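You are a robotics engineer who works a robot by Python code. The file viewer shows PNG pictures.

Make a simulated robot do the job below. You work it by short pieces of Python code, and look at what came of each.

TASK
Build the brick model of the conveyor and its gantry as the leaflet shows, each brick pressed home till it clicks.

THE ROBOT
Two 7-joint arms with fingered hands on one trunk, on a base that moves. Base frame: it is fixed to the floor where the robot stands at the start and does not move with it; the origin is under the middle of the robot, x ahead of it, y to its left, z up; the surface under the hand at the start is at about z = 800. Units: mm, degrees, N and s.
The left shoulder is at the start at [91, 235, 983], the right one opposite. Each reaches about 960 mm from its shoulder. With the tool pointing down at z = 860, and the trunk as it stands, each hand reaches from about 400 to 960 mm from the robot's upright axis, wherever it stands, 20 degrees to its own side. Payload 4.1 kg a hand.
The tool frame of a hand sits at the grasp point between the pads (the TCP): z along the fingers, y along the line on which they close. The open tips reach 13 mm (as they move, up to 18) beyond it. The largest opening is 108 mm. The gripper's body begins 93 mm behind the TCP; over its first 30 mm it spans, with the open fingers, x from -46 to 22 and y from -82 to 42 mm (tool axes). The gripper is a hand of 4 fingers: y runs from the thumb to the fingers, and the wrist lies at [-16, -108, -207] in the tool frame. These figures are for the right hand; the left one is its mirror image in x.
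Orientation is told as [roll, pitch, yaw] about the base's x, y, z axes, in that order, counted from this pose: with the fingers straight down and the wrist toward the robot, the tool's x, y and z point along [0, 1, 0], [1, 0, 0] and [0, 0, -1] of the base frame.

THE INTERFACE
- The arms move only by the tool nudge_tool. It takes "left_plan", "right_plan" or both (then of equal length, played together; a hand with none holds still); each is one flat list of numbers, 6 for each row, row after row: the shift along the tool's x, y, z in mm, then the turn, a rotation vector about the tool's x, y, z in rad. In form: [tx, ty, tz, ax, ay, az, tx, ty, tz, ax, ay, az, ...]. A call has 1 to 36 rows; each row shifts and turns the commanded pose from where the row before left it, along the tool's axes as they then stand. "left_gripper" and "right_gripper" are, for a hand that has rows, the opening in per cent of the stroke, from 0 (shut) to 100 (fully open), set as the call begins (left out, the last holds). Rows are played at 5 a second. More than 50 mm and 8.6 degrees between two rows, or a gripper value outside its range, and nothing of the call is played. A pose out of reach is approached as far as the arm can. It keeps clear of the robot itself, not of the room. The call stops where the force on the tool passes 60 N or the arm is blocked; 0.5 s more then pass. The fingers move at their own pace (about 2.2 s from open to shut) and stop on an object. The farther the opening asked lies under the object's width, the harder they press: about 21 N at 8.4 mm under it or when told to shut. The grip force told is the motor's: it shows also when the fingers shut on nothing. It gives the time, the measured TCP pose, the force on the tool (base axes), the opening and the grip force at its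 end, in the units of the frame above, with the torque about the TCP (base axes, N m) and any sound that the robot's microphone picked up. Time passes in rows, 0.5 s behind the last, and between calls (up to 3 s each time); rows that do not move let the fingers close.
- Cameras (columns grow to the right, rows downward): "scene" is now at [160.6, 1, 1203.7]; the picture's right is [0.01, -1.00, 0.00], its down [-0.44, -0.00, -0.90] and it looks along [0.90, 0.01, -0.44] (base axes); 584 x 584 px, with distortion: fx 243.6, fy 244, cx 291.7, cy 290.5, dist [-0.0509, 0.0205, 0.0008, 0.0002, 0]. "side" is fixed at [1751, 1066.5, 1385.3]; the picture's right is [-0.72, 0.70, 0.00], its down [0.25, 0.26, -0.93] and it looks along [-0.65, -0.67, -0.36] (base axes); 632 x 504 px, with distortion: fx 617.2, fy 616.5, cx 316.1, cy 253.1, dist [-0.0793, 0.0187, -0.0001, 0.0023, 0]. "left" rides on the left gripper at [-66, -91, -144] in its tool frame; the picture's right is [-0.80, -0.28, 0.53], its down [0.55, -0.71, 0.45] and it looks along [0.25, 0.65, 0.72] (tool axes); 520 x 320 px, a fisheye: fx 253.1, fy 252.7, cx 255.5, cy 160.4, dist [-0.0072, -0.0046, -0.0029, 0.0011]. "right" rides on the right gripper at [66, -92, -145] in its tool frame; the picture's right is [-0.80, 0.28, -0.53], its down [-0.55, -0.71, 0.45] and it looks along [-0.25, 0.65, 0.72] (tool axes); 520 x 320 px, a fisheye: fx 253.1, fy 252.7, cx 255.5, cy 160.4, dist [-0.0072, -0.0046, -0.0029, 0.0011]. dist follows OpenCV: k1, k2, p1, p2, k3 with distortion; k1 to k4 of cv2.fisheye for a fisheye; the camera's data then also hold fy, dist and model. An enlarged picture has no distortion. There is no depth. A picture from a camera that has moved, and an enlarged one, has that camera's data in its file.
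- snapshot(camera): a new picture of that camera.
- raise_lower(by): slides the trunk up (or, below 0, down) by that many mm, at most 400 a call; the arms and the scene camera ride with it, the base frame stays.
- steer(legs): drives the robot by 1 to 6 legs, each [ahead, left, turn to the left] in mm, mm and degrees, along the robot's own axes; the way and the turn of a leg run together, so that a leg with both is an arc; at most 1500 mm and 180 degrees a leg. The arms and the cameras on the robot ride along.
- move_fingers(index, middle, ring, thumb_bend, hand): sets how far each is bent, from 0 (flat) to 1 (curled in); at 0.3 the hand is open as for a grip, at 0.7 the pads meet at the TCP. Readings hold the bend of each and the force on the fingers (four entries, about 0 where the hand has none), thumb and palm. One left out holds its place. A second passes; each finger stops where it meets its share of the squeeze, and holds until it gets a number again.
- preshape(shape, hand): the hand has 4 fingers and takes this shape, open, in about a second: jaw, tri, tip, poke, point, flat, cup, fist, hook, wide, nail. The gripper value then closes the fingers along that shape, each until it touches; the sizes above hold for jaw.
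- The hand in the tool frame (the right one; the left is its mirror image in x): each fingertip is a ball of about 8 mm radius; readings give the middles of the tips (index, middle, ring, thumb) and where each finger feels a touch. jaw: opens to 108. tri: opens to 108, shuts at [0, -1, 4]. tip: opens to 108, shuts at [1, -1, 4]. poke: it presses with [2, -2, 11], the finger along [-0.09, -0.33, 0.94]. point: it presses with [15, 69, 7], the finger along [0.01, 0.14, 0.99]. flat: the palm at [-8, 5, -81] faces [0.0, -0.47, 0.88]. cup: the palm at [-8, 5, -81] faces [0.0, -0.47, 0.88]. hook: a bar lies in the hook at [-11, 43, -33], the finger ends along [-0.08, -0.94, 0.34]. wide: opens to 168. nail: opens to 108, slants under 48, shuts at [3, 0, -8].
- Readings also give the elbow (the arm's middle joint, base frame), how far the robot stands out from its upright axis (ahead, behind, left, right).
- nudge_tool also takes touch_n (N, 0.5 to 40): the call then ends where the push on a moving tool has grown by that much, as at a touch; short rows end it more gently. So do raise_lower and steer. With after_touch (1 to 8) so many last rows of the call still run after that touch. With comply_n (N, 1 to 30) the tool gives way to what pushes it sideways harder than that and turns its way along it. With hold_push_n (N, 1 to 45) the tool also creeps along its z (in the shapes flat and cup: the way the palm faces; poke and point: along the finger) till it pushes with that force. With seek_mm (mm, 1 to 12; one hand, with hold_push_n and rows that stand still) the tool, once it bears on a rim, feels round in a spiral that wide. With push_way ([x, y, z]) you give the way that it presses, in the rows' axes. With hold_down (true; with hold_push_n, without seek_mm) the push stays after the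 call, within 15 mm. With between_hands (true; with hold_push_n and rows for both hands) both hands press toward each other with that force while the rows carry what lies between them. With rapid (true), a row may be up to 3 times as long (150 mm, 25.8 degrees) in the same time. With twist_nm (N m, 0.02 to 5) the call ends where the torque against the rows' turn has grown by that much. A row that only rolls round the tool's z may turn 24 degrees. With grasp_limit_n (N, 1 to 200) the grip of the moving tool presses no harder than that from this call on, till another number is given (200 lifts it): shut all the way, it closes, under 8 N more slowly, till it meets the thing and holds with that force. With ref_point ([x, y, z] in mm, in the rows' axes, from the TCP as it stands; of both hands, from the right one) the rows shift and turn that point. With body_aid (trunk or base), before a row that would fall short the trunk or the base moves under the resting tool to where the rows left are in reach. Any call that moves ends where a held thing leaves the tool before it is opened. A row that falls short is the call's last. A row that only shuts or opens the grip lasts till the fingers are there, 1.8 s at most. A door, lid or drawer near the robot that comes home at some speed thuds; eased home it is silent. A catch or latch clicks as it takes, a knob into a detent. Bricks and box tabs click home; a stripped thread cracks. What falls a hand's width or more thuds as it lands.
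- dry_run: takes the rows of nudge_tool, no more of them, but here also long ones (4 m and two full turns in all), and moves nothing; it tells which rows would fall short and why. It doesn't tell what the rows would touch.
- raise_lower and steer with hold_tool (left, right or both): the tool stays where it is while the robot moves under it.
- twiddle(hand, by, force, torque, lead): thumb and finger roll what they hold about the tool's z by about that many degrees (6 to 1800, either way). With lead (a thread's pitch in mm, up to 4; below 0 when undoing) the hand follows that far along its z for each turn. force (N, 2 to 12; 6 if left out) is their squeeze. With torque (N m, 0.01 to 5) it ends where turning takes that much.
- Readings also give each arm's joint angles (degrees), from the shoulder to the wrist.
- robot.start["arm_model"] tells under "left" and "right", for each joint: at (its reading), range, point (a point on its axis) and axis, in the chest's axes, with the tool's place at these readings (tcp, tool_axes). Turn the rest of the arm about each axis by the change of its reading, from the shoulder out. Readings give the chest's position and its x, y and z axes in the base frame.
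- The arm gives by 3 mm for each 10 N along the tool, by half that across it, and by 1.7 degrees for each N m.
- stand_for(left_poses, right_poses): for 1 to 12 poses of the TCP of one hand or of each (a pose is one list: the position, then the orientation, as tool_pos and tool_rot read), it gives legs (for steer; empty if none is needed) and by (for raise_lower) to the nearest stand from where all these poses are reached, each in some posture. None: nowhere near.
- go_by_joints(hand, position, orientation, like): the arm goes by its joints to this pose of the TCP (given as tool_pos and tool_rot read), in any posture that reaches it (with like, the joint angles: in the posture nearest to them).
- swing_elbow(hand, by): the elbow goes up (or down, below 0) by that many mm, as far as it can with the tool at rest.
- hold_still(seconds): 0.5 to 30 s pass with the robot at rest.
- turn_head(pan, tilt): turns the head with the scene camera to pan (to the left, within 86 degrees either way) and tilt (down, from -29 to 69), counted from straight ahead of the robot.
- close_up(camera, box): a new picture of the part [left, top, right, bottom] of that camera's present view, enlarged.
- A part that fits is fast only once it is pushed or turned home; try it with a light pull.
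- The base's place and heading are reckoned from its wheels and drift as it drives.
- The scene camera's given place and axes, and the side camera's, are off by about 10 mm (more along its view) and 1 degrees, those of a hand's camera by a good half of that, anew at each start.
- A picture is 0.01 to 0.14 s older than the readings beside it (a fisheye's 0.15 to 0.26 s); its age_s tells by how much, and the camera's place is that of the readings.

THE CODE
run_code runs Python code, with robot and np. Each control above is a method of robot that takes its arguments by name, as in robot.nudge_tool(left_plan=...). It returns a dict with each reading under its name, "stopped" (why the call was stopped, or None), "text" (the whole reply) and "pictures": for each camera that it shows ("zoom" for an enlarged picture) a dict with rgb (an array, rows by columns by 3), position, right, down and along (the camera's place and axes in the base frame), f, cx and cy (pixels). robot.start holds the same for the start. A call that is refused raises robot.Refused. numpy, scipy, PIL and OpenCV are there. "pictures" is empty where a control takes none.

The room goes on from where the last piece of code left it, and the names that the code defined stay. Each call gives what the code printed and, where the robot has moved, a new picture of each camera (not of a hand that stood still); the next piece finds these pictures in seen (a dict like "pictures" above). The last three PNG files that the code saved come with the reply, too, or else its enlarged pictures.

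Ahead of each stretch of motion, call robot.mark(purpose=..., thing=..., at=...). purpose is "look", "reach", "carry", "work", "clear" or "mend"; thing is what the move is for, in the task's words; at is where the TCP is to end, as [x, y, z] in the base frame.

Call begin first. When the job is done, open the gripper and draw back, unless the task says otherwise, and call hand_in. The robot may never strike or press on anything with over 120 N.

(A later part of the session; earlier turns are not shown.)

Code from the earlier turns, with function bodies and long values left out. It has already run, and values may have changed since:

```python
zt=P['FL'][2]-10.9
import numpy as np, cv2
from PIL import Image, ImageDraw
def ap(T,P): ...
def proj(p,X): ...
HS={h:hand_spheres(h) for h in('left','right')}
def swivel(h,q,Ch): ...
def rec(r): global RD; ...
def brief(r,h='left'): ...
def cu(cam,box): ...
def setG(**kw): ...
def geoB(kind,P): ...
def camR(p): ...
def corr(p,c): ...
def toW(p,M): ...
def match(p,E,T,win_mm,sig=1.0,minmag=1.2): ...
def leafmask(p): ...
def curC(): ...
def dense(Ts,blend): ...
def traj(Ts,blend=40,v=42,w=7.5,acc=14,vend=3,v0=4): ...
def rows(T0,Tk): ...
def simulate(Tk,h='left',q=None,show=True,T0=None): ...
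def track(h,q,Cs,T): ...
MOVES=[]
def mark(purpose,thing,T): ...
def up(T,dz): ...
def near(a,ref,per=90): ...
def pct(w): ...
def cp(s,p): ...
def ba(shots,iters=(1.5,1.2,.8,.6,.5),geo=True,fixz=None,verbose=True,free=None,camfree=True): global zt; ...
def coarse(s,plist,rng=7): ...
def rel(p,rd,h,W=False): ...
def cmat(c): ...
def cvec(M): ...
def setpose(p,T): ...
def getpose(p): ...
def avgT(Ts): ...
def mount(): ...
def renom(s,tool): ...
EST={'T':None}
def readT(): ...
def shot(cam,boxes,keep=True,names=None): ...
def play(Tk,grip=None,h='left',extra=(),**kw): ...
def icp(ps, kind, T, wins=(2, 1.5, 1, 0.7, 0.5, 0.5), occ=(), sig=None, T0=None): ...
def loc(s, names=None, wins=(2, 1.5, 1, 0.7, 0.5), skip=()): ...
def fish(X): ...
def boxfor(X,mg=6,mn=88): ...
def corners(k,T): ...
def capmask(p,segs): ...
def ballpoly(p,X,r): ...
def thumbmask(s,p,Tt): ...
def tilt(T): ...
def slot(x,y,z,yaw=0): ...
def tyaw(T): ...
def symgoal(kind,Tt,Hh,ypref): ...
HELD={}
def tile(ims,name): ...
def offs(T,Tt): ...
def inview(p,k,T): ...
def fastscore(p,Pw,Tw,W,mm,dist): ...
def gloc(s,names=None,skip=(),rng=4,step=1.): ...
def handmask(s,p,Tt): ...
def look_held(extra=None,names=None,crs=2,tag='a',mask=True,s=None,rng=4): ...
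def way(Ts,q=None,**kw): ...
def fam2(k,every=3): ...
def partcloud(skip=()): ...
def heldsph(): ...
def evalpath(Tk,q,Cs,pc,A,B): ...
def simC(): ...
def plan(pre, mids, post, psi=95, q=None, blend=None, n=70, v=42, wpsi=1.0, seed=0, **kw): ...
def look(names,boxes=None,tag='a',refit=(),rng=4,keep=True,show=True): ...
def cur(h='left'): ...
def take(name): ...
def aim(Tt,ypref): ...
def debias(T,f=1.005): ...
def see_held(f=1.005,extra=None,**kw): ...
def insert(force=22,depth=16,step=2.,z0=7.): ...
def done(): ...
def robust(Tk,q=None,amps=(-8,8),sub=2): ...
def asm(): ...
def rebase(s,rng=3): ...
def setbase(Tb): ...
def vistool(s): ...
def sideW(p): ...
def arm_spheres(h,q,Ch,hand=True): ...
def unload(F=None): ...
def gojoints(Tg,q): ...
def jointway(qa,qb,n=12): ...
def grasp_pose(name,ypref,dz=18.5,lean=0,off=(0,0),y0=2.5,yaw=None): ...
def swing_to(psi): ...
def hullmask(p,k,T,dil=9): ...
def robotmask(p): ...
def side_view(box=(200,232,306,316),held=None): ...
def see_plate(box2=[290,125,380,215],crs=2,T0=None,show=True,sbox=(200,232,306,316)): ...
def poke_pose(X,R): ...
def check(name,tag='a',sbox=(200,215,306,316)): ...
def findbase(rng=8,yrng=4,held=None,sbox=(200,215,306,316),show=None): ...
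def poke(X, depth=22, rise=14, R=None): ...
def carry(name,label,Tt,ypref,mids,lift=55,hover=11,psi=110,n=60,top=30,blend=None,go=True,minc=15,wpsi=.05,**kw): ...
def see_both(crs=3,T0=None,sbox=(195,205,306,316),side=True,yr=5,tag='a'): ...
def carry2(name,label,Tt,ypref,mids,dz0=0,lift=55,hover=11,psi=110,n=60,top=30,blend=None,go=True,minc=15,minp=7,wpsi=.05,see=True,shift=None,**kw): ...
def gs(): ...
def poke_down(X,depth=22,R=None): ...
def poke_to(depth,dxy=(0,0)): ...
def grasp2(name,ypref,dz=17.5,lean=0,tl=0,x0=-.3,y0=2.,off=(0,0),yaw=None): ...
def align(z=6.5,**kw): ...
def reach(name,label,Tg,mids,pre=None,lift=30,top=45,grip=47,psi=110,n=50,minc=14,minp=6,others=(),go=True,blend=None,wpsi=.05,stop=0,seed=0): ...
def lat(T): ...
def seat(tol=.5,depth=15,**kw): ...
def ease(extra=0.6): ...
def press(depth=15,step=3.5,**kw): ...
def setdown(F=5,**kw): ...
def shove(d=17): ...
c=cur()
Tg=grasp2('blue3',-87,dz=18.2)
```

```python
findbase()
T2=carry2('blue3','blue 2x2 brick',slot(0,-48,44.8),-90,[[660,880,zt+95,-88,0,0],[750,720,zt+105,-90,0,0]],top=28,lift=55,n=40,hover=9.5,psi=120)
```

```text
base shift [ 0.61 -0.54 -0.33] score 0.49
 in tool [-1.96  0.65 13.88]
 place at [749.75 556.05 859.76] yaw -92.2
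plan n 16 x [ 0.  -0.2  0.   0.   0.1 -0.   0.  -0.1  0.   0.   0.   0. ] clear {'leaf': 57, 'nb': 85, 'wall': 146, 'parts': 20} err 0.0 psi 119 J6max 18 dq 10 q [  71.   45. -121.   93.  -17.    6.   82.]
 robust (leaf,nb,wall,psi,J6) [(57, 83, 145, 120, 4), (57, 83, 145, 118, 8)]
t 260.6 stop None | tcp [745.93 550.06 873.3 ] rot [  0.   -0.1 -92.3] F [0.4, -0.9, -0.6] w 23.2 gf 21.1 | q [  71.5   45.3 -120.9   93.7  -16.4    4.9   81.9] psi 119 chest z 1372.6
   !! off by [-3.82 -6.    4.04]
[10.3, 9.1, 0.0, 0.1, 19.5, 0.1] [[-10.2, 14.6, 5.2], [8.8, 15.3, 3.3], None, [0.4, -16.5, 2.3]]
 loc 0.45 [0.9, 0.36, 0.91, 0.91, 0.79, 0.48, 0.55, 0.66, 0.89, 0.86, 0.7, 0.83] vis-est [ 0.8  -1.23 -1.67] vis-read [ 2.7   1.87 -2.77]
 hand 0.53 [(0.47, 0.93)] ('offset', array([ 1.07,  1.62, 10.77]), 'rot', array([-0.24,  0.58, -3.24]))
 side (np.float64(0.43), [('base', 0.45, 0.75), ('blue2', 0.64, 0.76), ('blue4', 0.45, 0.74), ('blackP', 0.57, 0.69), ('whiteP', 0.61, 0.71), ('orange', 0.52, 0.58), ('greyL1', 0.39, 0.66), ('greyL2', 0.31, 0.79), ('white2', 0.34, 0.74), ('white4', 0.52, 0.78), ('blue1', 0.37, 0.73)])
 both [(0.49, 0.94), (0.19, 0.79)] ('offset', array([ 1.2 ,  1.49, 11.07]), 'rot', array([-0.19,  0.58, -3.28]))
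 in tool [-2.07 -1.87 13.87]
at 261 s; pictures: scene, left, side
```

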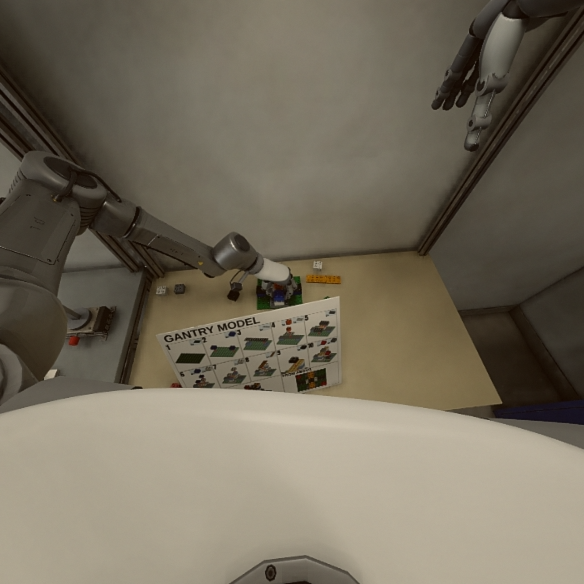

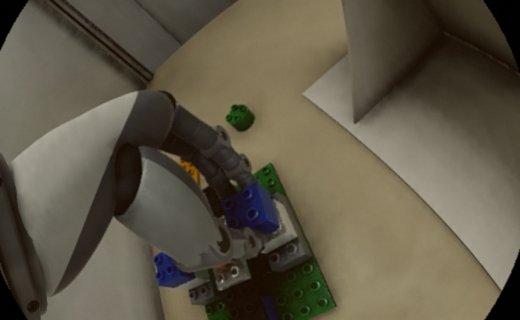

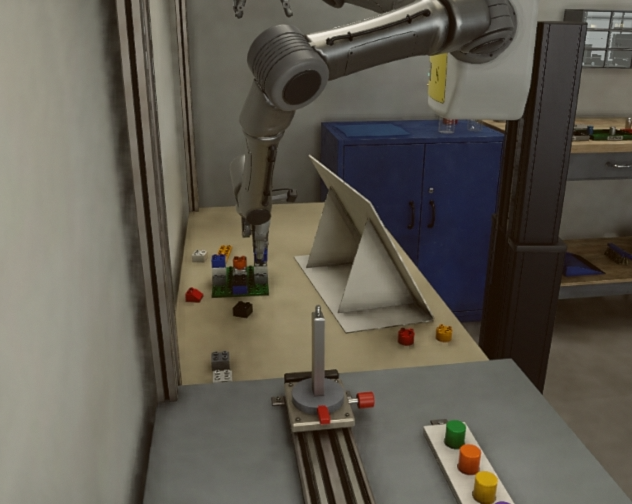

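```python
def mean2(T2):
    T=avgT([T2,HELD['both']]);HELD['H']=np.linalg.inv(cur())@T;return T
def place(d=16.5,first=True,push=True,**kw):
    if first: T=mean2(align(z=6.3,**kw))
    T=mean2(setdown(**kw));e=lat(T)
    if e[2]<3.65 and np.abs(e[:2]).max()<.7:
        if not push: return T
        r=shove(d);T=see_both(**kw);print('CLICK' if 'click' in str(r.get('heard')) else 'NO CLICK',lat(T),lat(HELD['both']));return T
    print('NOT SEATED',e);return T
T2=place()
```

```text
t 261.7 stop None | tcp [748.92 553.27 868.6 ] rot [ -0.6  -0.5 -89.4] F [0.7, 1.0, 0.3] w 23.2 gf 20.9 | q [  69.9   45.9 -119.8   93.8  -15.7    3.5   82.5] psi 118 chest z 1372.6
 loc 0.45 [0.9, 0.42, 0.53, 0.92, 0.97, 0.79, 0.4, 0.61, 0.63, 0.86, 0.8, 0.7] vis-est [ 0.14  1.46 -0.06] vis-read [ 1.22  1.87 -2.61]
 hand 0.53 [(0.46, 0.94)] ('offset', array([ 0.01, -1.55,  6.36]), 'rot', array([ 0.11, -0.06, -0.23]))
 side (np.float64(0.42), [('base', 0.44, 0.74), ('blue2', 0.63, 0.79), ('blue4', 0.55, 0.74), ('blackP', 0.55, 0.68), ('whiteP', 0.62, 0.7), ('orange', 0.52, 0.57), ('greyL1', 0.35, 0.65), ('greyL2', 0.28, 0.74), ('white2', 0.25, 0.8), ('white4', 0.52, 0.75), ('blue1', 0.38, 0.74)])
 both [(0.49, 0.94), (0.28, 0.93)] ('offset', array([ 0.13, -1.67,  6.65]), 'rot', array([ 0.18, -0.05, -0.28]))
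 in tool [-2.16 -1.99 13.75]
t 263.8 stop stopped in row 8 (left hand): the force on the tool changed by as much as was asked; the commanded pose now lies on the row's line, as far along as the tool got | tcp [748.16 552.61 864.6 ] rot [ -0.6  -0.6 -88.7] F [-0.4, 0.2, 0.0] w 22.9 gf 21.1 | q [  69.5   45.5 -119.7   93.4  -15.4    3.1   82.6] psi 118 chest z 1372.5
   > stopped in row 8 (left hand): the force on the tool changed by as much as was asked; the commanded pose now lies on the row's line, as far along as the tool got
 loc 0.45 [0.88, 0.42, 0.55, 0.91, 0.85, 0.79, 0.53, 0.55, 0.59, 0.85, 0.79, 0.91] vis-est [ 0.21 -2.27 -1.25] vis-read [ 2.11  0.83 -2.35]
 hand 0.53 [(0.45, 0.95)] ('offset', array([-0.08,  0.08,  2.79]), 'rot', array([ 0.04, -0.48,  0.12]))
 side (np.float64(0.43), [('base', 0.45, 0.74), ('blue2', 0.81, 0.74), ('blue4', 0.79, 0.64), ('blackP', 0.51, 0.66), ('whiteP', 0.44, 0.71), ('orange', 0.53, 0.59), ('greyL1', 0.45, 0.65), ('greyL2', 0.3, 0.77), ('white2', 0.29, 0.89), ('white4', 0.47, 0.73), ('blue1', 0.41, 0.72)])
 both [(0.48, 0.95), (0.21, 0.91)] ('offset', array([ 0.08, -0.08,  3.14]), 'rot', array([ 0.1 , -0.48,  0.08]))
 in tool [-2.24 -2.06 13.59]
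[ 0.07 -0.08  2.79] [-0.08  0.08  3.14]
t 265.3 stop None | tcp [748.22 550.45 857.  ] rot [ -0.4  -0.1 -88.8] F [-1.1, 2.9, 23.7] w 24.8 gf 20.8 | q [  68.7   44.6 -119.5   91.9  -15.1    3.3   82. ] psi 118 chest z 1373.6
   !! off by [-2.06 -3.   11.25]
   > heard: click
[[-9.9, 17.7, 3.5], [8.8, 19.2, 3.1], [27.0, -4.8, -70.9], [0.8, -23.1, 3.0]] [11.3, 10.9, 0.0, 0.0, 23.8, 0.1]
 loc 0.45 [0.91, 0.63, 0.54, 0.91, 0.99, 0.78, 0.45, 0.53, 0.48, 0.86, 0.81, 0.88] vis-est [ 0.26 -0.75 -0.22] vis-read [ 2.16  2.35 -1.32]
 hand 0.52 [(0.45, 0.92)] ('offset', array([-0.26,  0.34, -0.46]), 'rot', array([0.01, 0.15, 0.08]))
 side (np.float64(0.42), [('base', 0.45, 0.74), ('blue2', 0.83, 0.79), ('blue4', 0.83, 0.64), ('blackP', 0.53, 0.66), ('whiteP', 0.41, 0.7), ('orange', 0.53, 0.58), ('greyL1', 0.45, 0.65), ('greyL2', 0.34, 0.78), ('white2', 0.28, 0.92), ('white4', 0.4, 0.73), ('blue1', 0.42, 0.72)])
 both [(0.44, 0.92), (0.23, 0.91)] ('offset', array([-0.02,  0.06,  0.02]), 'rot', array([0.01, 0.13, 0.06]))
 in tool [-2.24 -2.37 10.27]
CLICK [ 0.24 -0.34 -0.46] [ 0.01 -0.06  0.02]
at 265 s; pictures: scene, left, side
```

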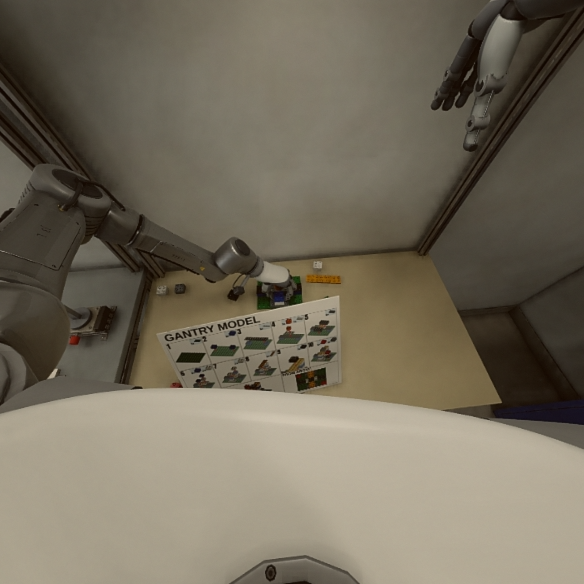

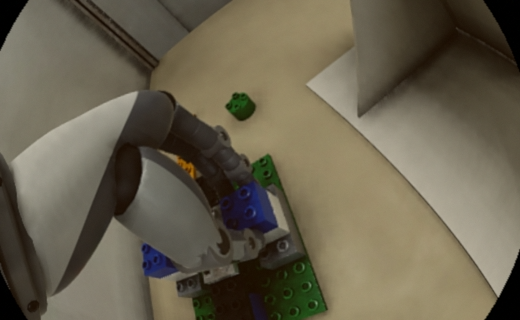

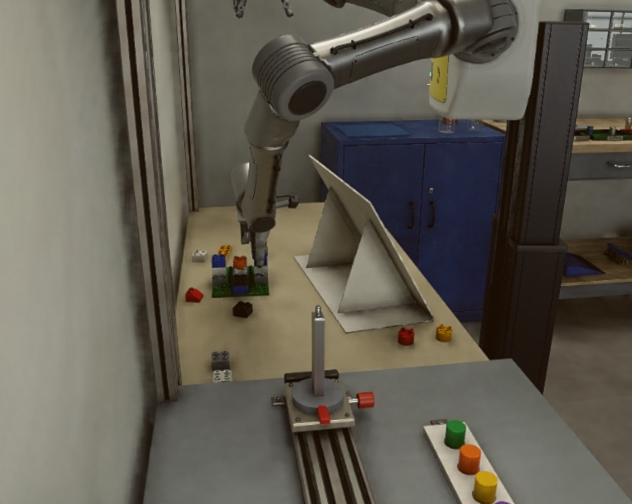

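```python
ease(1.2);done();findbase();c=cur()
for nm,yp,ln,mids in [('white1',-105,13,[[800,450,zt+110,-98,8,0]]),('white1',-15,0,[[820,480,zt+120,-55,0,0]]),('white3',-90,0,[[790,780,zt+100,-90,0,0]]),('white3',0,0,[[800,780,zt+110,-50,0,0]])]:
    Tg=grasp2(nm,yp,dz=17.5,lean=ln);Tk=reach(nm,'',Tg,mids,lift=45,psi=115,go=False,n=40,blend=[14,80,28])
    pc=partcloud(skip=(nm,));S=HS['left'];print('   parts at grasp',(pc.query(ap(Tg,S[:,:3]))[0]-S[:,3]).min().round(1))
```

```text
t 266.2 stop None | tcp [748.21 551.67 858.7 ] rot [ -0.5   0.  -88.7] F [0.2, -0.9, 1.9] w 24.1 gf 20.9 | q [  69.1   45.  -119.8   92.7  -15.1    2.9   82.1] psi 118 chest z 1372.3
 est-read [ 2.06  1.77 -2.51]
 base shift [ 0.44  0.68 -0.04] score 0.44
 grasp white1 yaw -104.7 width 32 [892.75 399.35 818.42] z axis [ 0.22 -0.06 -0.97]
plan n 11 x [0. 0. 0. 0. 0. 0.] clear {'leaf': 80, 'nb': 158, 'wall': 25, 'parts': 18} err 0.0 psi 103 J6max 28 dq 10 q [  66.   14. -116.   39.   -7.   28.   64.]
 robust (leaf,nb,wall,psi,J6) [(80, 158, 25, 107, 27), (80, 158, 25, 100, 29)]
NOT RUN
   parts at grasp 17.6
 grasp white1 yaw -14.7 width 32 [896.27 400.19 818.59] z axis [ 0.  0. -1.]
plan n 16 x [0. 0. 0. 0. 0. 0.] clear {'leaf': 77, 'nb': 156, 'wall': 0, 'parts': 26} err 0.0 psi 116 J6max 3 dq 6 q [  74.   12. -123.   67.   32.  -41.  117.]
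 robust (leaf,nb,wall,psi,J6) [(77, 156, 0, 109, -43), (77, 156, 0, 121, -39)]
NOT RUN
   parts at grasp 4.0
 grasp white3 yaw -90.2 width 32 [838.08 980.58 818.59] z axis [ 0.  0. -1.]
plan n 16 x [ 0.   0.  -0.1  0.   0.1 -0.1] clear {'leaf': 80, 'nb': 8, 'wall': 59, 'parts': 16} err 0.0 psi 127 J6max 60 dq 9 q [  45.   61. -108.   42.   -3.   60.   43.]
 robust (leaf,nb,wall,psi,J6) [(80, 8, 59, 131, 59), (80, 8, 59, 124, 61)]
NOT RUN
   parts at grasp 2.9
 grasp white3 yaw -0.2 width 32 [840.39 982.27 818.59] z axis [ 0.  0. -1.]
plan n 18 x [ 0.   0.   0.   0.  -0.1  0. ] clear {'leaf': 79, 'nb': 8, 'wall': 57, 'parts': 17} err 0.0 psi 121 J6max 3 dq 6 q [ 30.  75. -87.  85. -10. -20. 115.]
 robust (leaf,nb,wall,psi,J6) [(79, 8, 57, 119, -20), (79, 8, 57, 123, -19)]
NOT RUN
   parts at grasp 32.2
at 266 s; pictures: scene, side, 474_zoom.png
```

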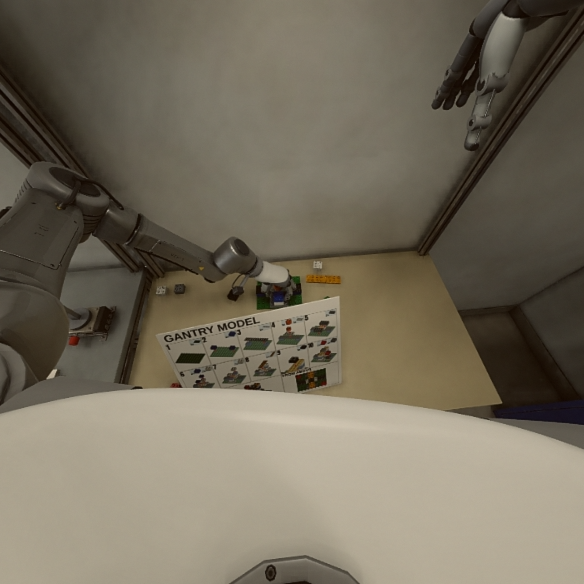

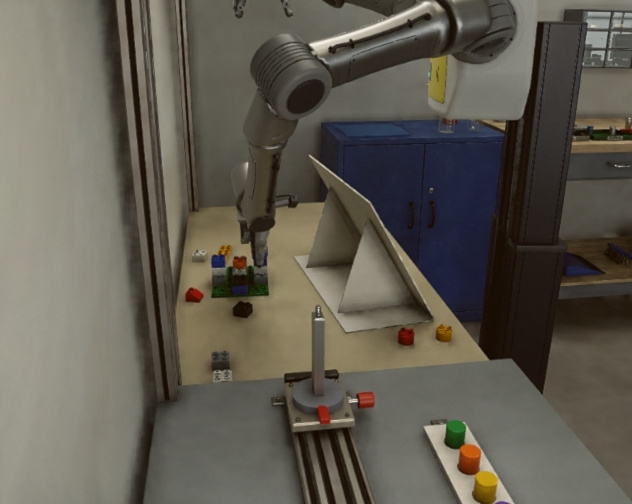

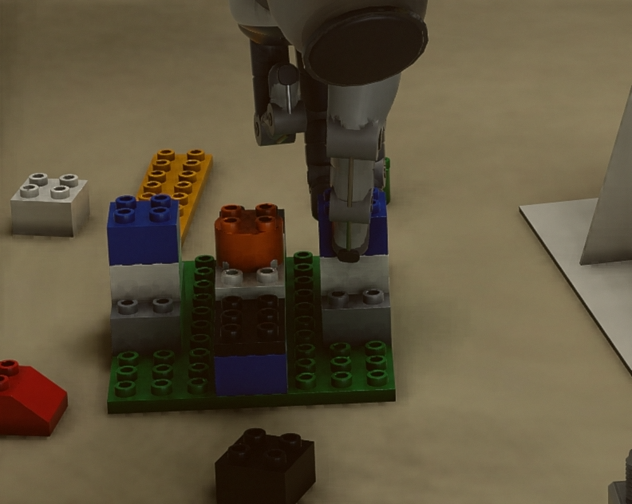

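```python
c=cur();Tg=grasp2('white1',-105,dz=17.2,lean=13)
Tk=reach('white1','white 2x2 brick',Tg,[[800,450,zt+105,-98,8,0]],pre=[c,up(c,3)],lift=45,psi=115,n=30,blend=[14,80,28],others=('yellowP','green'))
```

```text
grasp white1 yaw -104.7 width 32 [892.75 399.35 818.12] z axis [ 0.22 -0.06 -0.97]
plan n 11 x [0. 0. 0. 0. 0. 0.] clear {'leaf': 80, 'nb': 158, 'wall': 25, 'parts': 17} err 0.0 psi 103 J6max 28 dq 9 q [  66.   14. -116.   39.   -7.   28.   64.]
 robust (leaf,nb,wall,psi,J6) [(80, 158, 25, 107, 27), (80, 158, 25, 100, 29)]
t 271.2 stop None | tcp [892.84 398.17 819.6 ] rot [  13.2    0.3 -104.5] F [0.4, 0.3, -0.1] w 48.0 gf 0.0 | q [  67.    14.6 -117.3   40.4   -6.4   27.3   64. ] psi 105 chest z 1373.7
[[-9.0, 31.2, 4.2], [9.0, 31.5, 4.0], [26.8, -7.4, -59.0], [3.8, -32.6, 3.0]] None
  refit white1 [0.02 0.03] 0.25 [(0.51, 0.89), (0.37, 0.78)]
 loc (np.float64(0.53), [('white1', 0.58, 0.88), ('yellowP', 0.43, 0.95), ('white1', 0.4, 0.77), ('yellowP', 0.39, 0.86), ('green', 0.56, 0.9)]) vis-est [ 1.11 -0.16  0.1 ] vis-read [ 1.02  1.01 -1.39]
 part in tool [-3.76 -1.77 16.73] wanted [-2.65 -2.03 16.87]
at 271 s; pictures: scene, left, side, 477_zoom.png, 478_zoom.png, 479_zoom.png
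```

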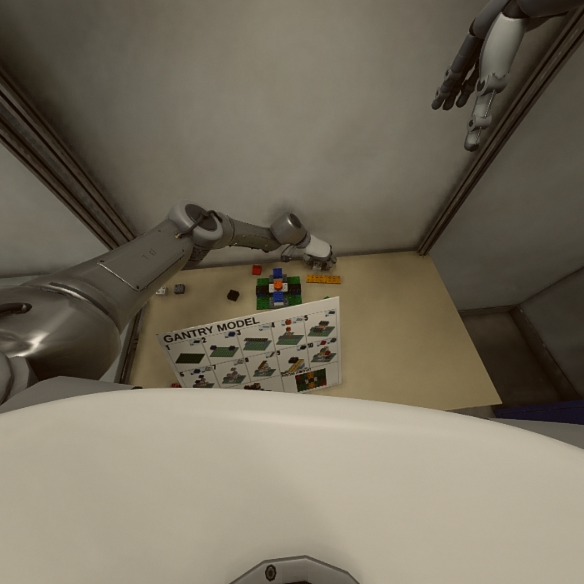

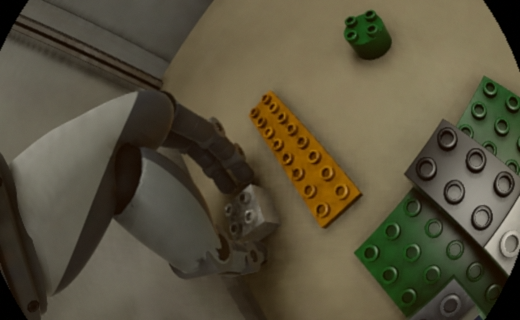

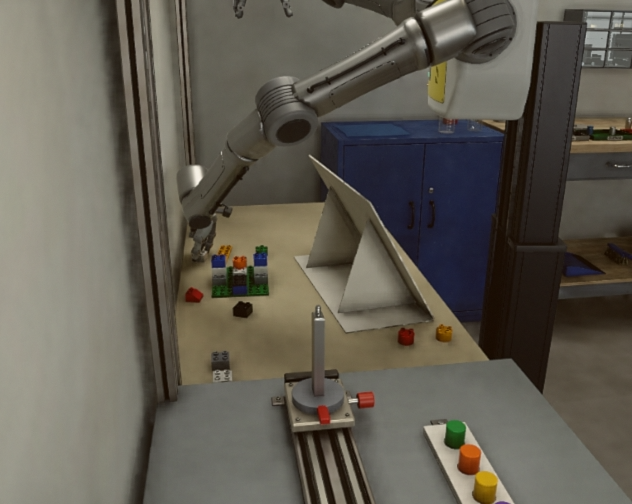

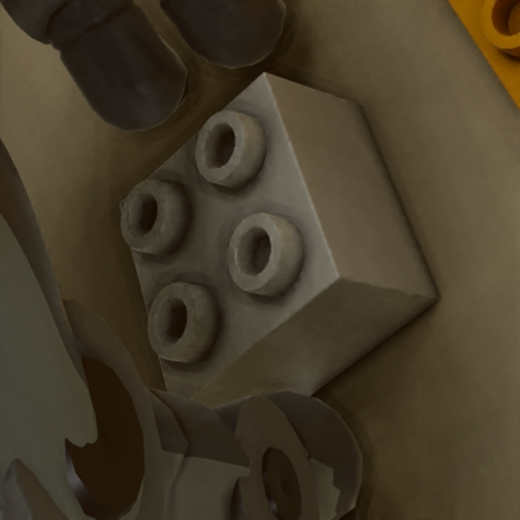

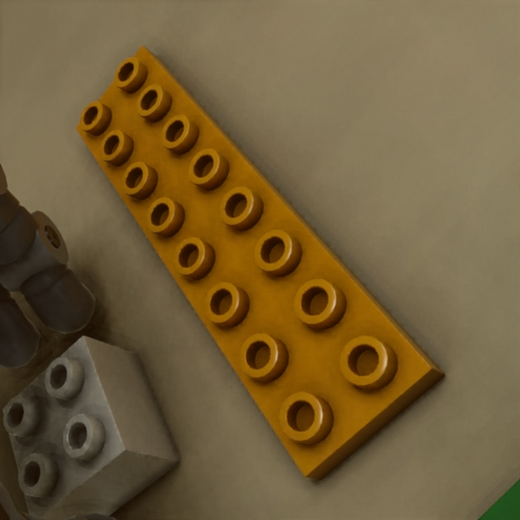

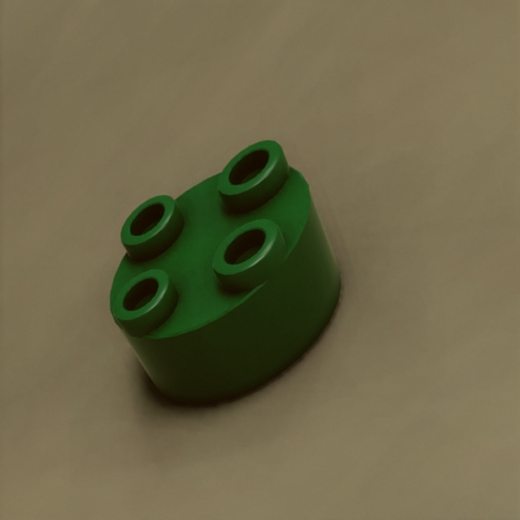

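```python
findbase()
T2=carry2('white1','white 2x2 brick',slot(0,48,64),-92,[[868,450,zt+108,-99,13,0]],top=26,lift=62,n=30,hover=9.5,psi=115,blend=[25,50,14])
```

```text
base shift [-0.34  0.42  0.  ] score 0.49
 in tool [-3.76 -1.77 16.73]
 place at [843.64 551.35 882.21] yaw -92.1
plan n 10 x [-0.5  0.1  0.2  0.4 -0.  -0.1] clear {'leaf': 128, 'nb': 158, 'wall': 25, 'parts': 22} err 0.0 psi 118 J6max 27 dq 9 q [  73.   46. -117.   87.  -18.    3.   76.]
 robust (leaf,nb,wall,psi,J6) [(129, 158, 25, 118, 2), (114, 158, 25, 117, 4)]
t 276.1 stop None | tcp [842.2  552.01 893.7 ] rot [ 12.9   0.  -92.3] F [0.0, -0.4, 0.1] w 24.8 gf 21.6 | q [  72.    45.7 -116.8   86.7  -17.2    3.3   75.3] psi 117 chest z 1373.5
[9.8, 9.8, 0.1, 0.0, 19.6, 0.0] [[-9.8, 14.7, 3.8], [8.6, 14.7, 4.3], None, [0.4, -16.4, 3.2]]
 loc 0.47 [0.88, 0.94, 0.99, 0.89, 0.7, 0.92, 0.61, 0.66, 0.74, 0.81, 0.73, 0.83, 0.81, 0.9, 0.74, 0.82] vis-est [1.02 2.04 0.36] vis-read [ 2.46  1.38 -1.63]
 hand 0.49 [(0.65, 0.88)] ('offset', array([-0.87, -1.11,  8.66]), 'rot', array([-1.19, -0.22, -0.64]))
 side (np.float64(0.48), [('base', 0.47, 0.78), ('blue2', 0.64, 0.82), ('blue4', 0.3, 0.47), ('blackP', 0.44, 0.75), ('whiteP', 0.5, 0.74), ('orange', 0.52, 0.65), ('greyL1', 0.42, 0.71), ('greyL2', 0.3, 0.81), ('white2', 0.19, 0.89), ('white4', 0.35, 0.78), ('blue1', 0.39, 0.78), ('blue3', 0.33, 0.79)])
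 both [(0.66, 0.88), (0.46, 0.89)] ('offset', array([-0.7 , -1.25,  8.91]), 'rot', array([-1.12, -0.15, -0.69]))
 in tool [-4.1  -0.91 17.87]
at 276 s; pictures: scene, left, side
```

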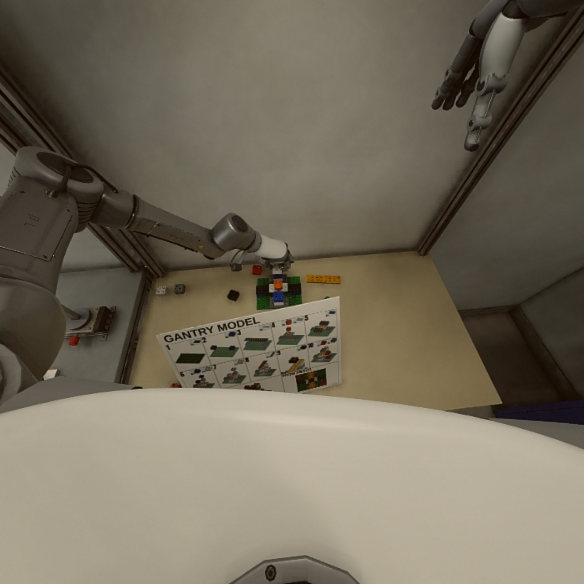

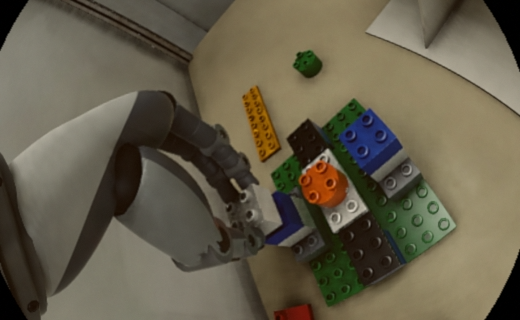

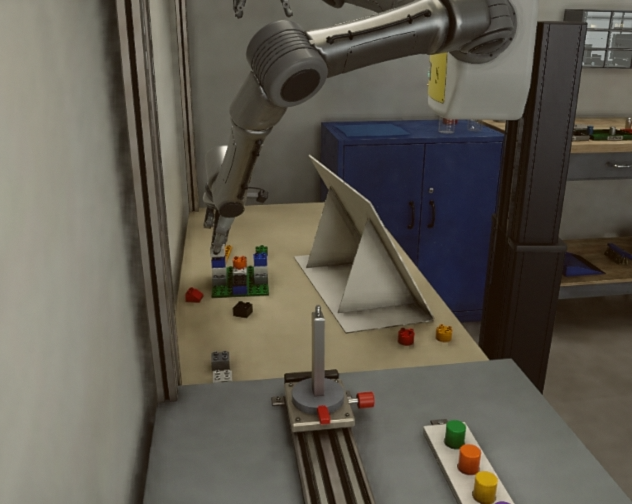

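```python
mean2(T2);T2=place()
```

```text
t 277.2 stop None | tcp [840.33 552.77 889.4 ] rot [ 13.3  -0.9 -91.7] F [-0.2, 0.0, -0.2] w 24.6 gf 21.1 | q [  70.1   46.2 -114.9   86.8  -17.7    2.6   74.4] psi 115 chest z 1373.5
 loc 0.48 [0.87, 0.95, 0.99, 0.97, 0.71, 0.9, 0.67, 0.67, 0.75, 0.82, 0.75, 0.84, 0.76, 0.92, 0.88, 0.83] vis-est [-0.53  0.95 -1.12] vis-read [ 2.94  0.79 -0.92]
 hand 0.48 [(0.58, 0.88)] ('offset', array([ 0.29, -0.8 ,  4.95]), 'rot', array([-0.12,  0.24, -0.11]))
 side (np.float64(0.48), [('base', 0.47, 0.78), ('blue2', 0.61, 0.84), ('blue4', 0.3, 0.46), ('blackP', 0.44, 0.74), ('whiteP', 0.49, 0.75), ('orange', 0.52, 0.66), ('greyL1', 0.41, 0.68), ('greyL2', 0.29, 0.8), ('white2', 0.19, 0.88), ('white4', 0.37, 0.77), ('blue1', 0.36, 0.82), ('blue3', 0.34, 0.79)])
 both [(0.51, 0.88), (0.38, 0.82)] ('offset', array([ 0.52, -1.02,  5.31]), 'rot', array([-0.03,  0.48, -0.07]))
 in tool [-4.  -0.8 18. ]
t 279.0 stop stopped in row 7 (left hand): the force on the tool changed by as much as was asked; the commanded pose now lies on the row's line, as far along as the tool got | tcp [840.75 550.25 889.2 ] rot [ 12.8  -0.8 -91.8] F [0.2, 0.2, 1.2] w 24.4 gf 21.1 | q [  70.4   45.6 -115.2   86.2  -17.2    3.2   74.7] psi 116 chest z 1373.5
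   > stopped in row 7 (left hand): the force on the tool changed by as much as was asked; the commanded pose now lies on the row's line, as far along as the tool got
 loc 0.48 [0.88, 0.93, 0.99, 0.98, 0.7, 0.94, 0.69, 0.67, 0.75, 0.83, 0.78, 0.83, 0.81, 0.92, 0.89, 0.84] vis-est [ 0.87 -2.73 -0.86] vis-read [ 2.77  0.37 -1.96]
 hand 0.5 [(0.45, 0.89)] ('offset', array([0.14, 1.92, 3.99]), 'rot', array([-0.24,  0.17,  0.15]))
 side (np.float64(0.48), [('base', 0.47, 0.79), ('blue2', 0.61, 0.8), ('blue4', 0.3, 0.48), ('blackP', 0.44, 0.73), ('whiteP', 0.5, 0.74), ('orange', 0.52, 0.66), ('greyL1', 0.43, 0.7), ('greyL2', 0.3, 0.82), ('white2', 0.19, 0.89), ('white4', 0.41, 0.72), ('blue1', 0.37, 0.81), ('blue3', 0.33, 0.8)])
 both [(0.46, 0.89), (0.51, 0.86)] ('offset', array([0.34, 1.8 , 4.21]), 'rot', array([-0.17,  0.08,  0.02]))
 in tool [-3.96 -0.97 17.72]
[-0.21 -1.91  3.99] [-0.4  -1.79  4.21]
NOT SEATED [-0.31 -1.85  4.1 ]
at 279 s; pictures: scene, left, side
```

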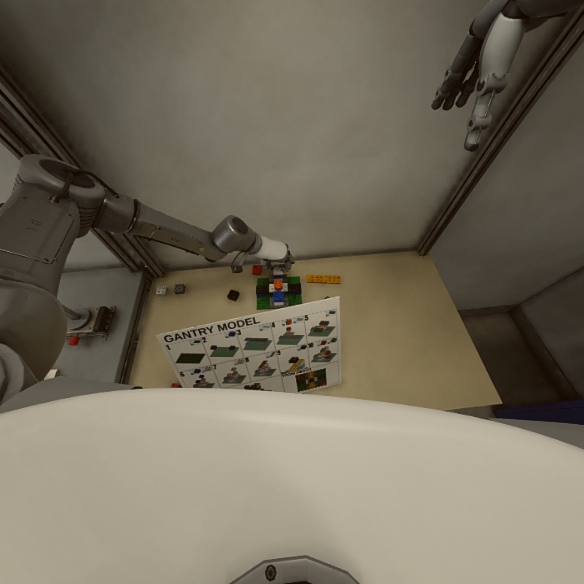

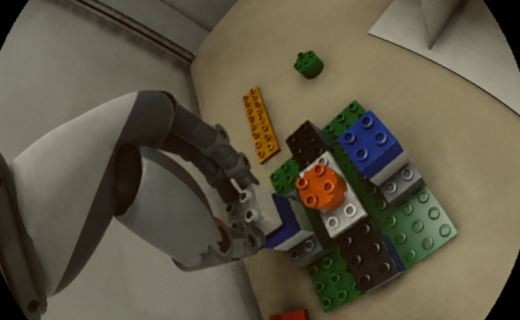

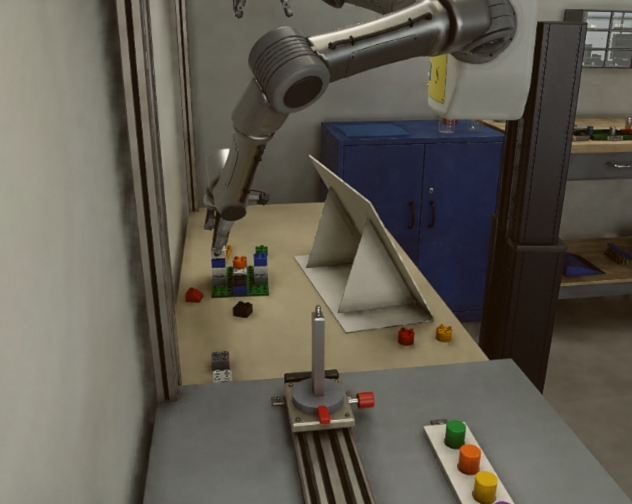

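```python
def slide(T,over=1.0,pre=1.5,**kw):
    e=lat(T);c=cur();L=np.linalg.norm(e[:2]);d=-e[:2]/L*(L+over);Tk=[]
    for f,z in((.15,.6),(.45,1),(.75,1),(1,1),(1,1.15)):
        Q=up(c,-pre*z);Q[:2,3]+=d*f;Tk.append(Q)
    mark('work',HELD['label'],Tk[-1]);play(Tk);T=see_both(**kw);print(lat(T),lat(HELD['both']));return mean2(T)
T2=slide(T2)
```

```text
t 280.6 stop None | tcp [839.73 551.   888.6 ] rot [ 12.8  -0.9 -91.8] F [-1.3, -1.7, 3.4] w 25.2 gf 21.3 | q [  70.    46.  -114.9   86.3  -17.3    3.3   74.4] psi 116 chest z 1373.3
   !! off by [-4.25 -2.46  3.08]
 loc 0.48 [0.88, 0.94, 0.99, 0.99, 0.7, 0.94, 0.67, 0.67, 0.75, 0.83, 0.76, 0.87, 0.8, 0.93, 0.9, 0.84] vis-est [ 0.96 -1.62 -0.73] vis-read [ 2.86  1.48 -1.83]
 hand 0.49 [(0.58, 0.88)] ('offset', array([1.04, 0.28, 3.71]), 'rot', array([ 0.08,  0.48, -0.53]))
 side (np.float64(0.48), [('base', 0.46, 0.78), ('blue2', 0.69, 0.8), ('blue4', 0.64, 0.61), ('blackP', 0.44, 0.74), ('whiteP', 0.54, 0.75), ('orange', 0.51, 0.68), ('greyL1', 0.38, 0.7), ('greyL2', 0.3, 0.83), ('white2', 0.27, 0.87), ('white4', 0.34, 0.79), ('blue1', 0.35, 0.83), ('blue3', 0.35, 0.77)])
 both [(0.52, 0.88), (0.41, 0.9)] ('offset', array([1.21, 0.13, 3.96]), 'rot', array([ 0.15,  0.61, -0.5 ]))
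 in tool [-3.84 -0.81 17.55]
[-1.05 -0.24  3.71] [-1.21 -0.09  3.96]
at 281 s; pictures: scene, side
```

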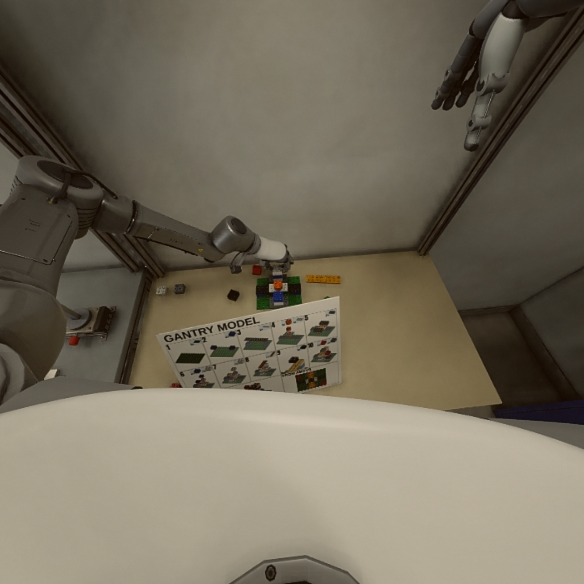

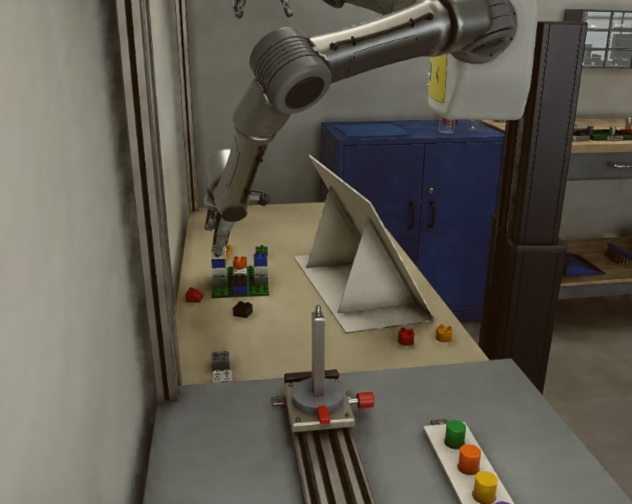

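```python
c=cur();Tk=[]
for f in(.3,.65,1,1):
    Q=up(c,-.3*f);Q[:2,3]+=np.array([2.0,-.6])*f;Tk.append(Q)
play(Tk);T2=mean2(see_both());print(lat(T2))
```

```text
t 282.0 stop None | tcp [844.18 551.81 886.6 ] rot [ 12.7  -0.9 -91.7] F [-1.6, 1.2, 2.8] w 25.4 gf 21.2 | q [  69.9   45.8 -114.8   85.6  -17.1    3.8   74.2] psi 115 chest z 1373.3
 loc 0.48 [0.88, 0.95, 0.99, 0.96, 0.69, 0.92, 0.65, 0.68, 0.75, 0.81, 0.75, 0.85, 0.79, 0.92, 0.88, 0.84] vis-est [-0.77  0.66 -0.58] vis-read [-0.36  0.73 -0.71]
 hand 0.49 [(0.47, 0.9)] ('offset', array([-0.11, -0.03,  2.9 ]), 'rot', array([ 0.21, -0.29,  0.25]))
 side (np.float64(0.47), [('base', 0.46, 0.79), ('blue2', 0.71, 0.78), ('blue4', 0.2, 0.41), ('blackP', 0.48, 0.74), ('whiteP', 0.5, 0.74), ('orange', 0.51, 0.64), ('greyL1', 0.45, 0.68), ('greyL2', 0.3, 0.84), ('white2', 0.2, 0.86), ('white4', 0.38, 0.76), ('blue1', 0.35, 0.86), ('blue3', 0.34, 0.79)])
 both [(0.45, 0.9), (0.35, 0.84)] ('offset', array([ 0.11, -0.19,  3.19]), 'rot', array([ 0.29, -0.35,  0.12]))
 in tool [-3.87 -1.   17.46]
[0.01 0.11 3.05]
at 282 s; pictures: scene, side
```

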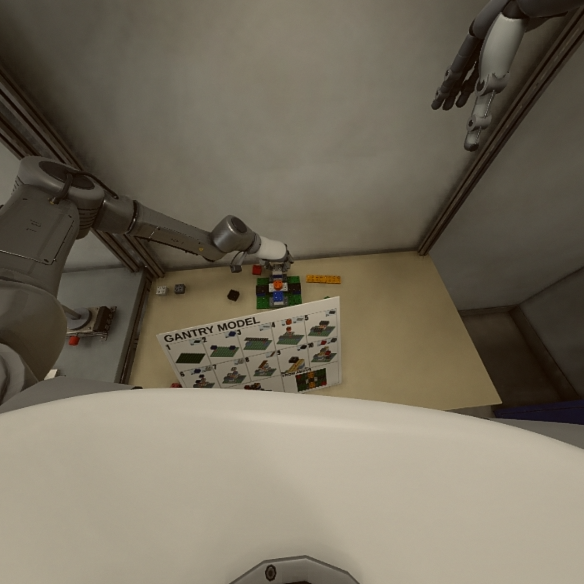

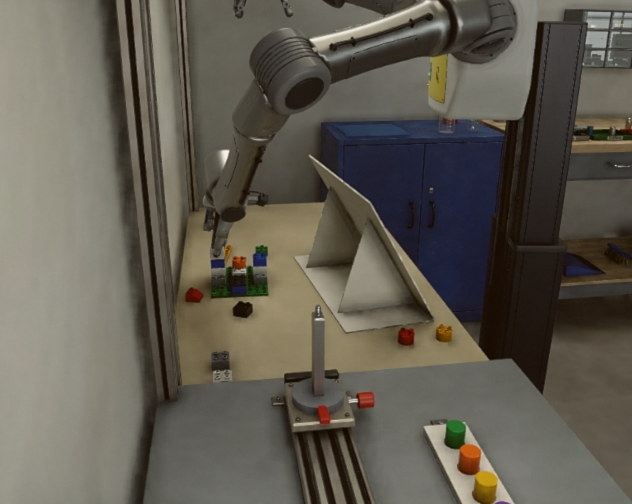

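```python
def shove(d=17,dxy=(0,0)):
    c=cur();mark('work',HELD['label'],up(c,-3.1));Tk=[up(c,-z) for z in np.linspace(0,d,6)[1:]]
    for T in Tk: T[:2,3]+=dxy
    r=play(Tk);print(r['left_fingertips'],r['left_finger forces']);return r
r=shove(15.5,(-1.0,0));T2=see_both();print(lat(T2),lat(HELD['both']))
```

```text
t 283.5 stop None | tcp [843.08 551.29 880.  ] rot [ 13.   -0.8 -91.6] F [1.2, 2.6, 21.7] w 26.6 gf 21.2 | q [  68.8   45.1 -114.2   84.5  -17.1    3.7   73.5] psi 115 chest z 1374.0
   !! off by [ 0.27 -1.26  9.61]
   > heard: click
[[-10.8, 18.2, 3.8], [8.6, 19.2, 3.1], [26.5, -3.7, -71.2], [1.0, -22.5, 2.9]] [9.8, 10.8, 0.0, 0.0, 23.2, 0.1]
 loc 0.48 [0.84, 0.93, 0.98, 0.96, 0.7, 0.93, 0.67, 0.67, 0.77, 0.84, 0.74, 0.84, 0.76, 0.9, 0.91, 0.85] vis-est [-1.21 -2.73  1.47] vis-read [0.69 0.37 0.37]
 hand 0.48 [(0.83, 0.89)] ('offset', array([-0.29,  0.5 , -0.75]), 'rot', array([ 0.2 , -0.56, -0.32]))
 side (np.float64(0.47), [('base', 0.46, 0.79), ('blue2', 0.72, 0.8), ('blue4', 0.4, 0.51), ('blackP', 0.46, 0.74), ('whiteP', 0.5, 0.74), ('orange', 0.5, 0.66), ('greyL1', 0.4, 0.69), ('greyL2', 0.31, 0.83), ('white2', 0.21, 0.88), ('white4', 0.45, 0.73), ('blue1', 0.34, 0.85), ('blue3', 0.34, 0.79)])
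 both [(0.68, 0.9), (0.34, 0.79)] ('offset', array([ 0.2 , -0.05, -0.11]), 'rot', array([ 0.02, -0.47, -0.23]))
 in tool [-3.38 -1.34 15.65]
[ 0.28 -0.51 -0.75] [-0.2   0.06 -0.11]
at 284 s; pictures: scene, left, side
```

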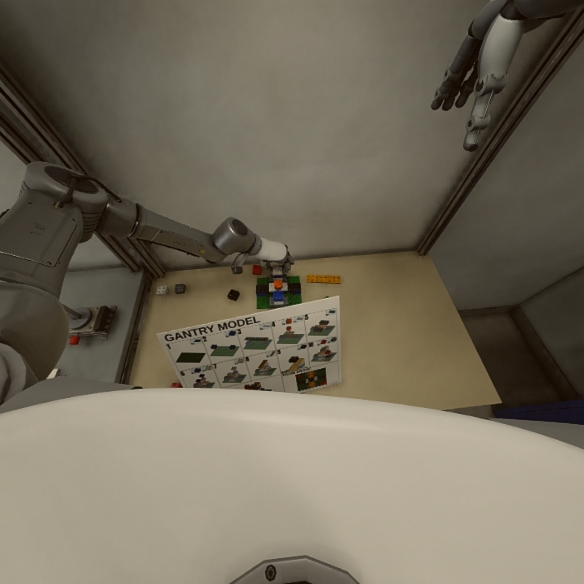

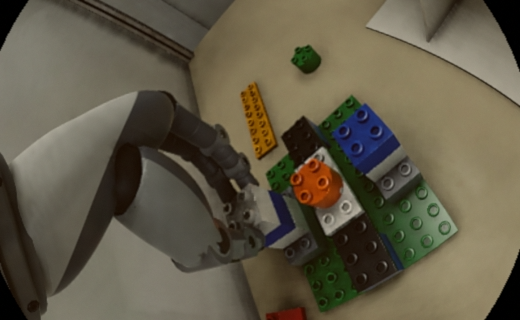

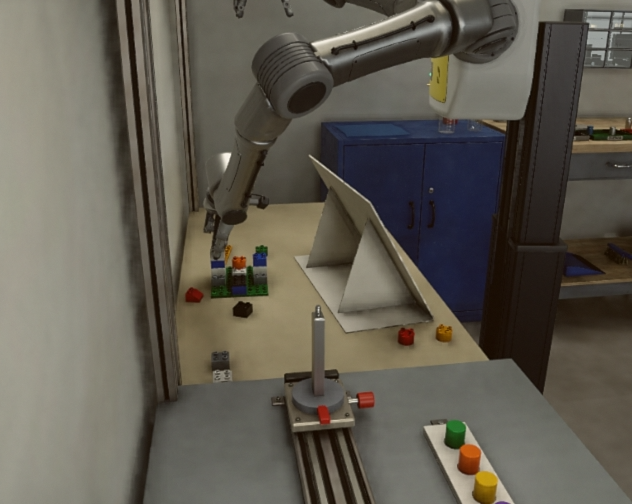

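```python
VOFF=np.array([2.2,2.3,-1.5])
def ease(extra=1.2):
    F=RD['left_wrist_force'][2];C=MOVES[-1][4][-1].copy();d=F*.39+extra
    mark('clear',HELD.get('label','brick'),up(C,d+30))
    if F>3:
        EST['T']=C;r=play([up(C,d*.6),up(C,d)])
    EST['T']=None;T=up(cur(),-.3*RD['left_wrist_force'][2]);EST['T']=T
ease();done();findbase()
sv=sideW(cu('side',(150,330,530,410)));im=np.clip((sv['rgb']/255.)**.6*255,0,255).astype(np.uint8).copy()
im=cv2.resize(im,None,fx=2.5,fy=2.5,interpolation=cv2.INTER_CUBIC)
for v,col in((1036,(255,0,0)),(1046,(0,255,255)),(1056,(0,255,0))):
    for x in proj(sv,np.array([[u,v,851] for u in range(360,940,10)],float)): cv2.circle(im,(int(x[0]*2.5+.75),int(x[1]*2.5+.75)),1,col,-1)
Image.fromarray(im[400:850]).save('d.png')
```

```text
t 284.4 stop None | tcp [843.07 551.65 882.7 ] rot [ 12.9  -0.9 -91.5] F [0.9, 1.4, 5.0] w 26.4 gf 21.2 | q [  69.2   45.4 -114.5   85.1  -17.     3.5   73.7] psi 115 chest z 1372.1
 base shift [1.66 0.92 0.18] score 0.49
at 284 s; pictures: scene, side, d.png
```

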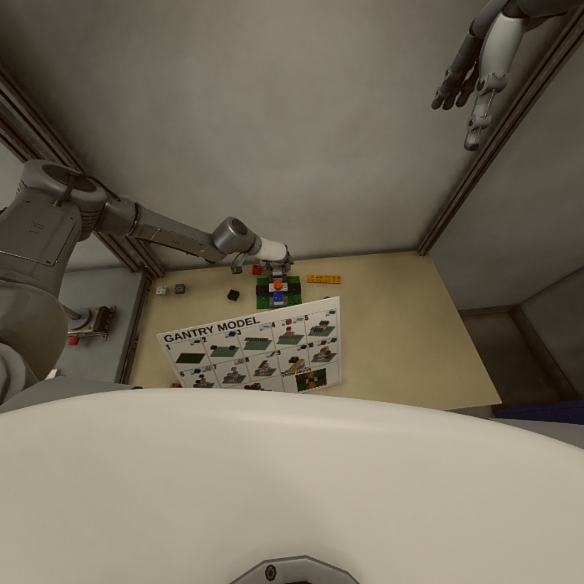

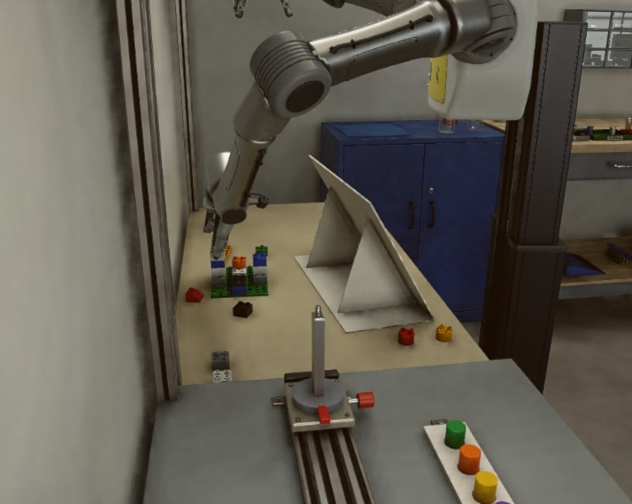

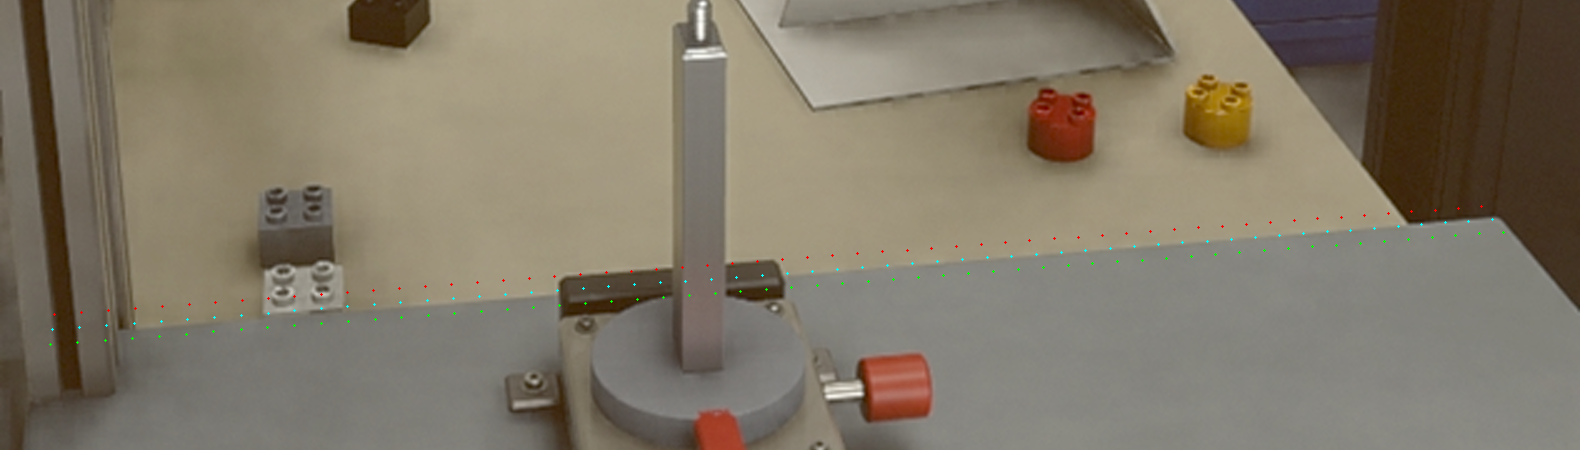

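```python
c=cur();Tg=grasp2('white3',-90,dz=17.8,y0=1.)
Tk=reach('white3','white 2x2 brick',Tg,[[835,780,zt+105,-90,5,0]],pre=[c,up(c,3)],lift=40,top=60,stop=22,psi=120,n=30,blend=[14,80,26],grip=45,others=('grey',),minc=7)
```

```text
grasp white3 yaw -90.2 width 32 [838.09 981.58 818.89] z axis [ 0.  0. -1.]
plan n 15 x [ 0.   0.  -0.1  0.   0.2 -0.1] clear {'leaf': 144, 'nb': 9, 'wall': 59, 'parts': 15} err 0.0 psi 129 J6max 58 dq 6 q [  48.   65. -110.   48.   -3.   58.   44.]
 robust (leaf,nb,wall,psi,J6) [(144, 9, 59, 133, 57), (144, 9, 59, 126, 59)]
t 290.3 stop None | tcp [834.38 978.24 840.1 ] rot [  0.1   0.  -89.9] F [0.1, -0.4, 0.2] w 46.6 gf 0.1 | q [  47.2   65.3 -108.    48.9   -4.4   57.2   44.2] psi 128 chest z 1374.0
   !! off by [-3.7  -3.34 -0.79]
[[-9.9, 29.5, 3.8], [8.4, 29.9, 4.0], [26.7, -6.6, -60.1], [3.1, -31.1, 3.6]] None
  refit white3 [ 0. -0.] -0.03 [(0.41, 0.94), (0.61, 0.97)]
 loc (np.float64(0.56), [('white3', 0.43, 0.94), ('grey', 0.54, 0.85), ('white3', 0.68, 0.97)]) vis-est [ 0.56  1.04 -0.65] vis-read [ 2.76  3.34 -2.15]
 part in tool [ 1.21 -0.95 36.86] wanted [ 0.3 -1.  17.8]
at 290 s; pictures: scene, left, side, 516_zoom.png, 517_zoom.png
```

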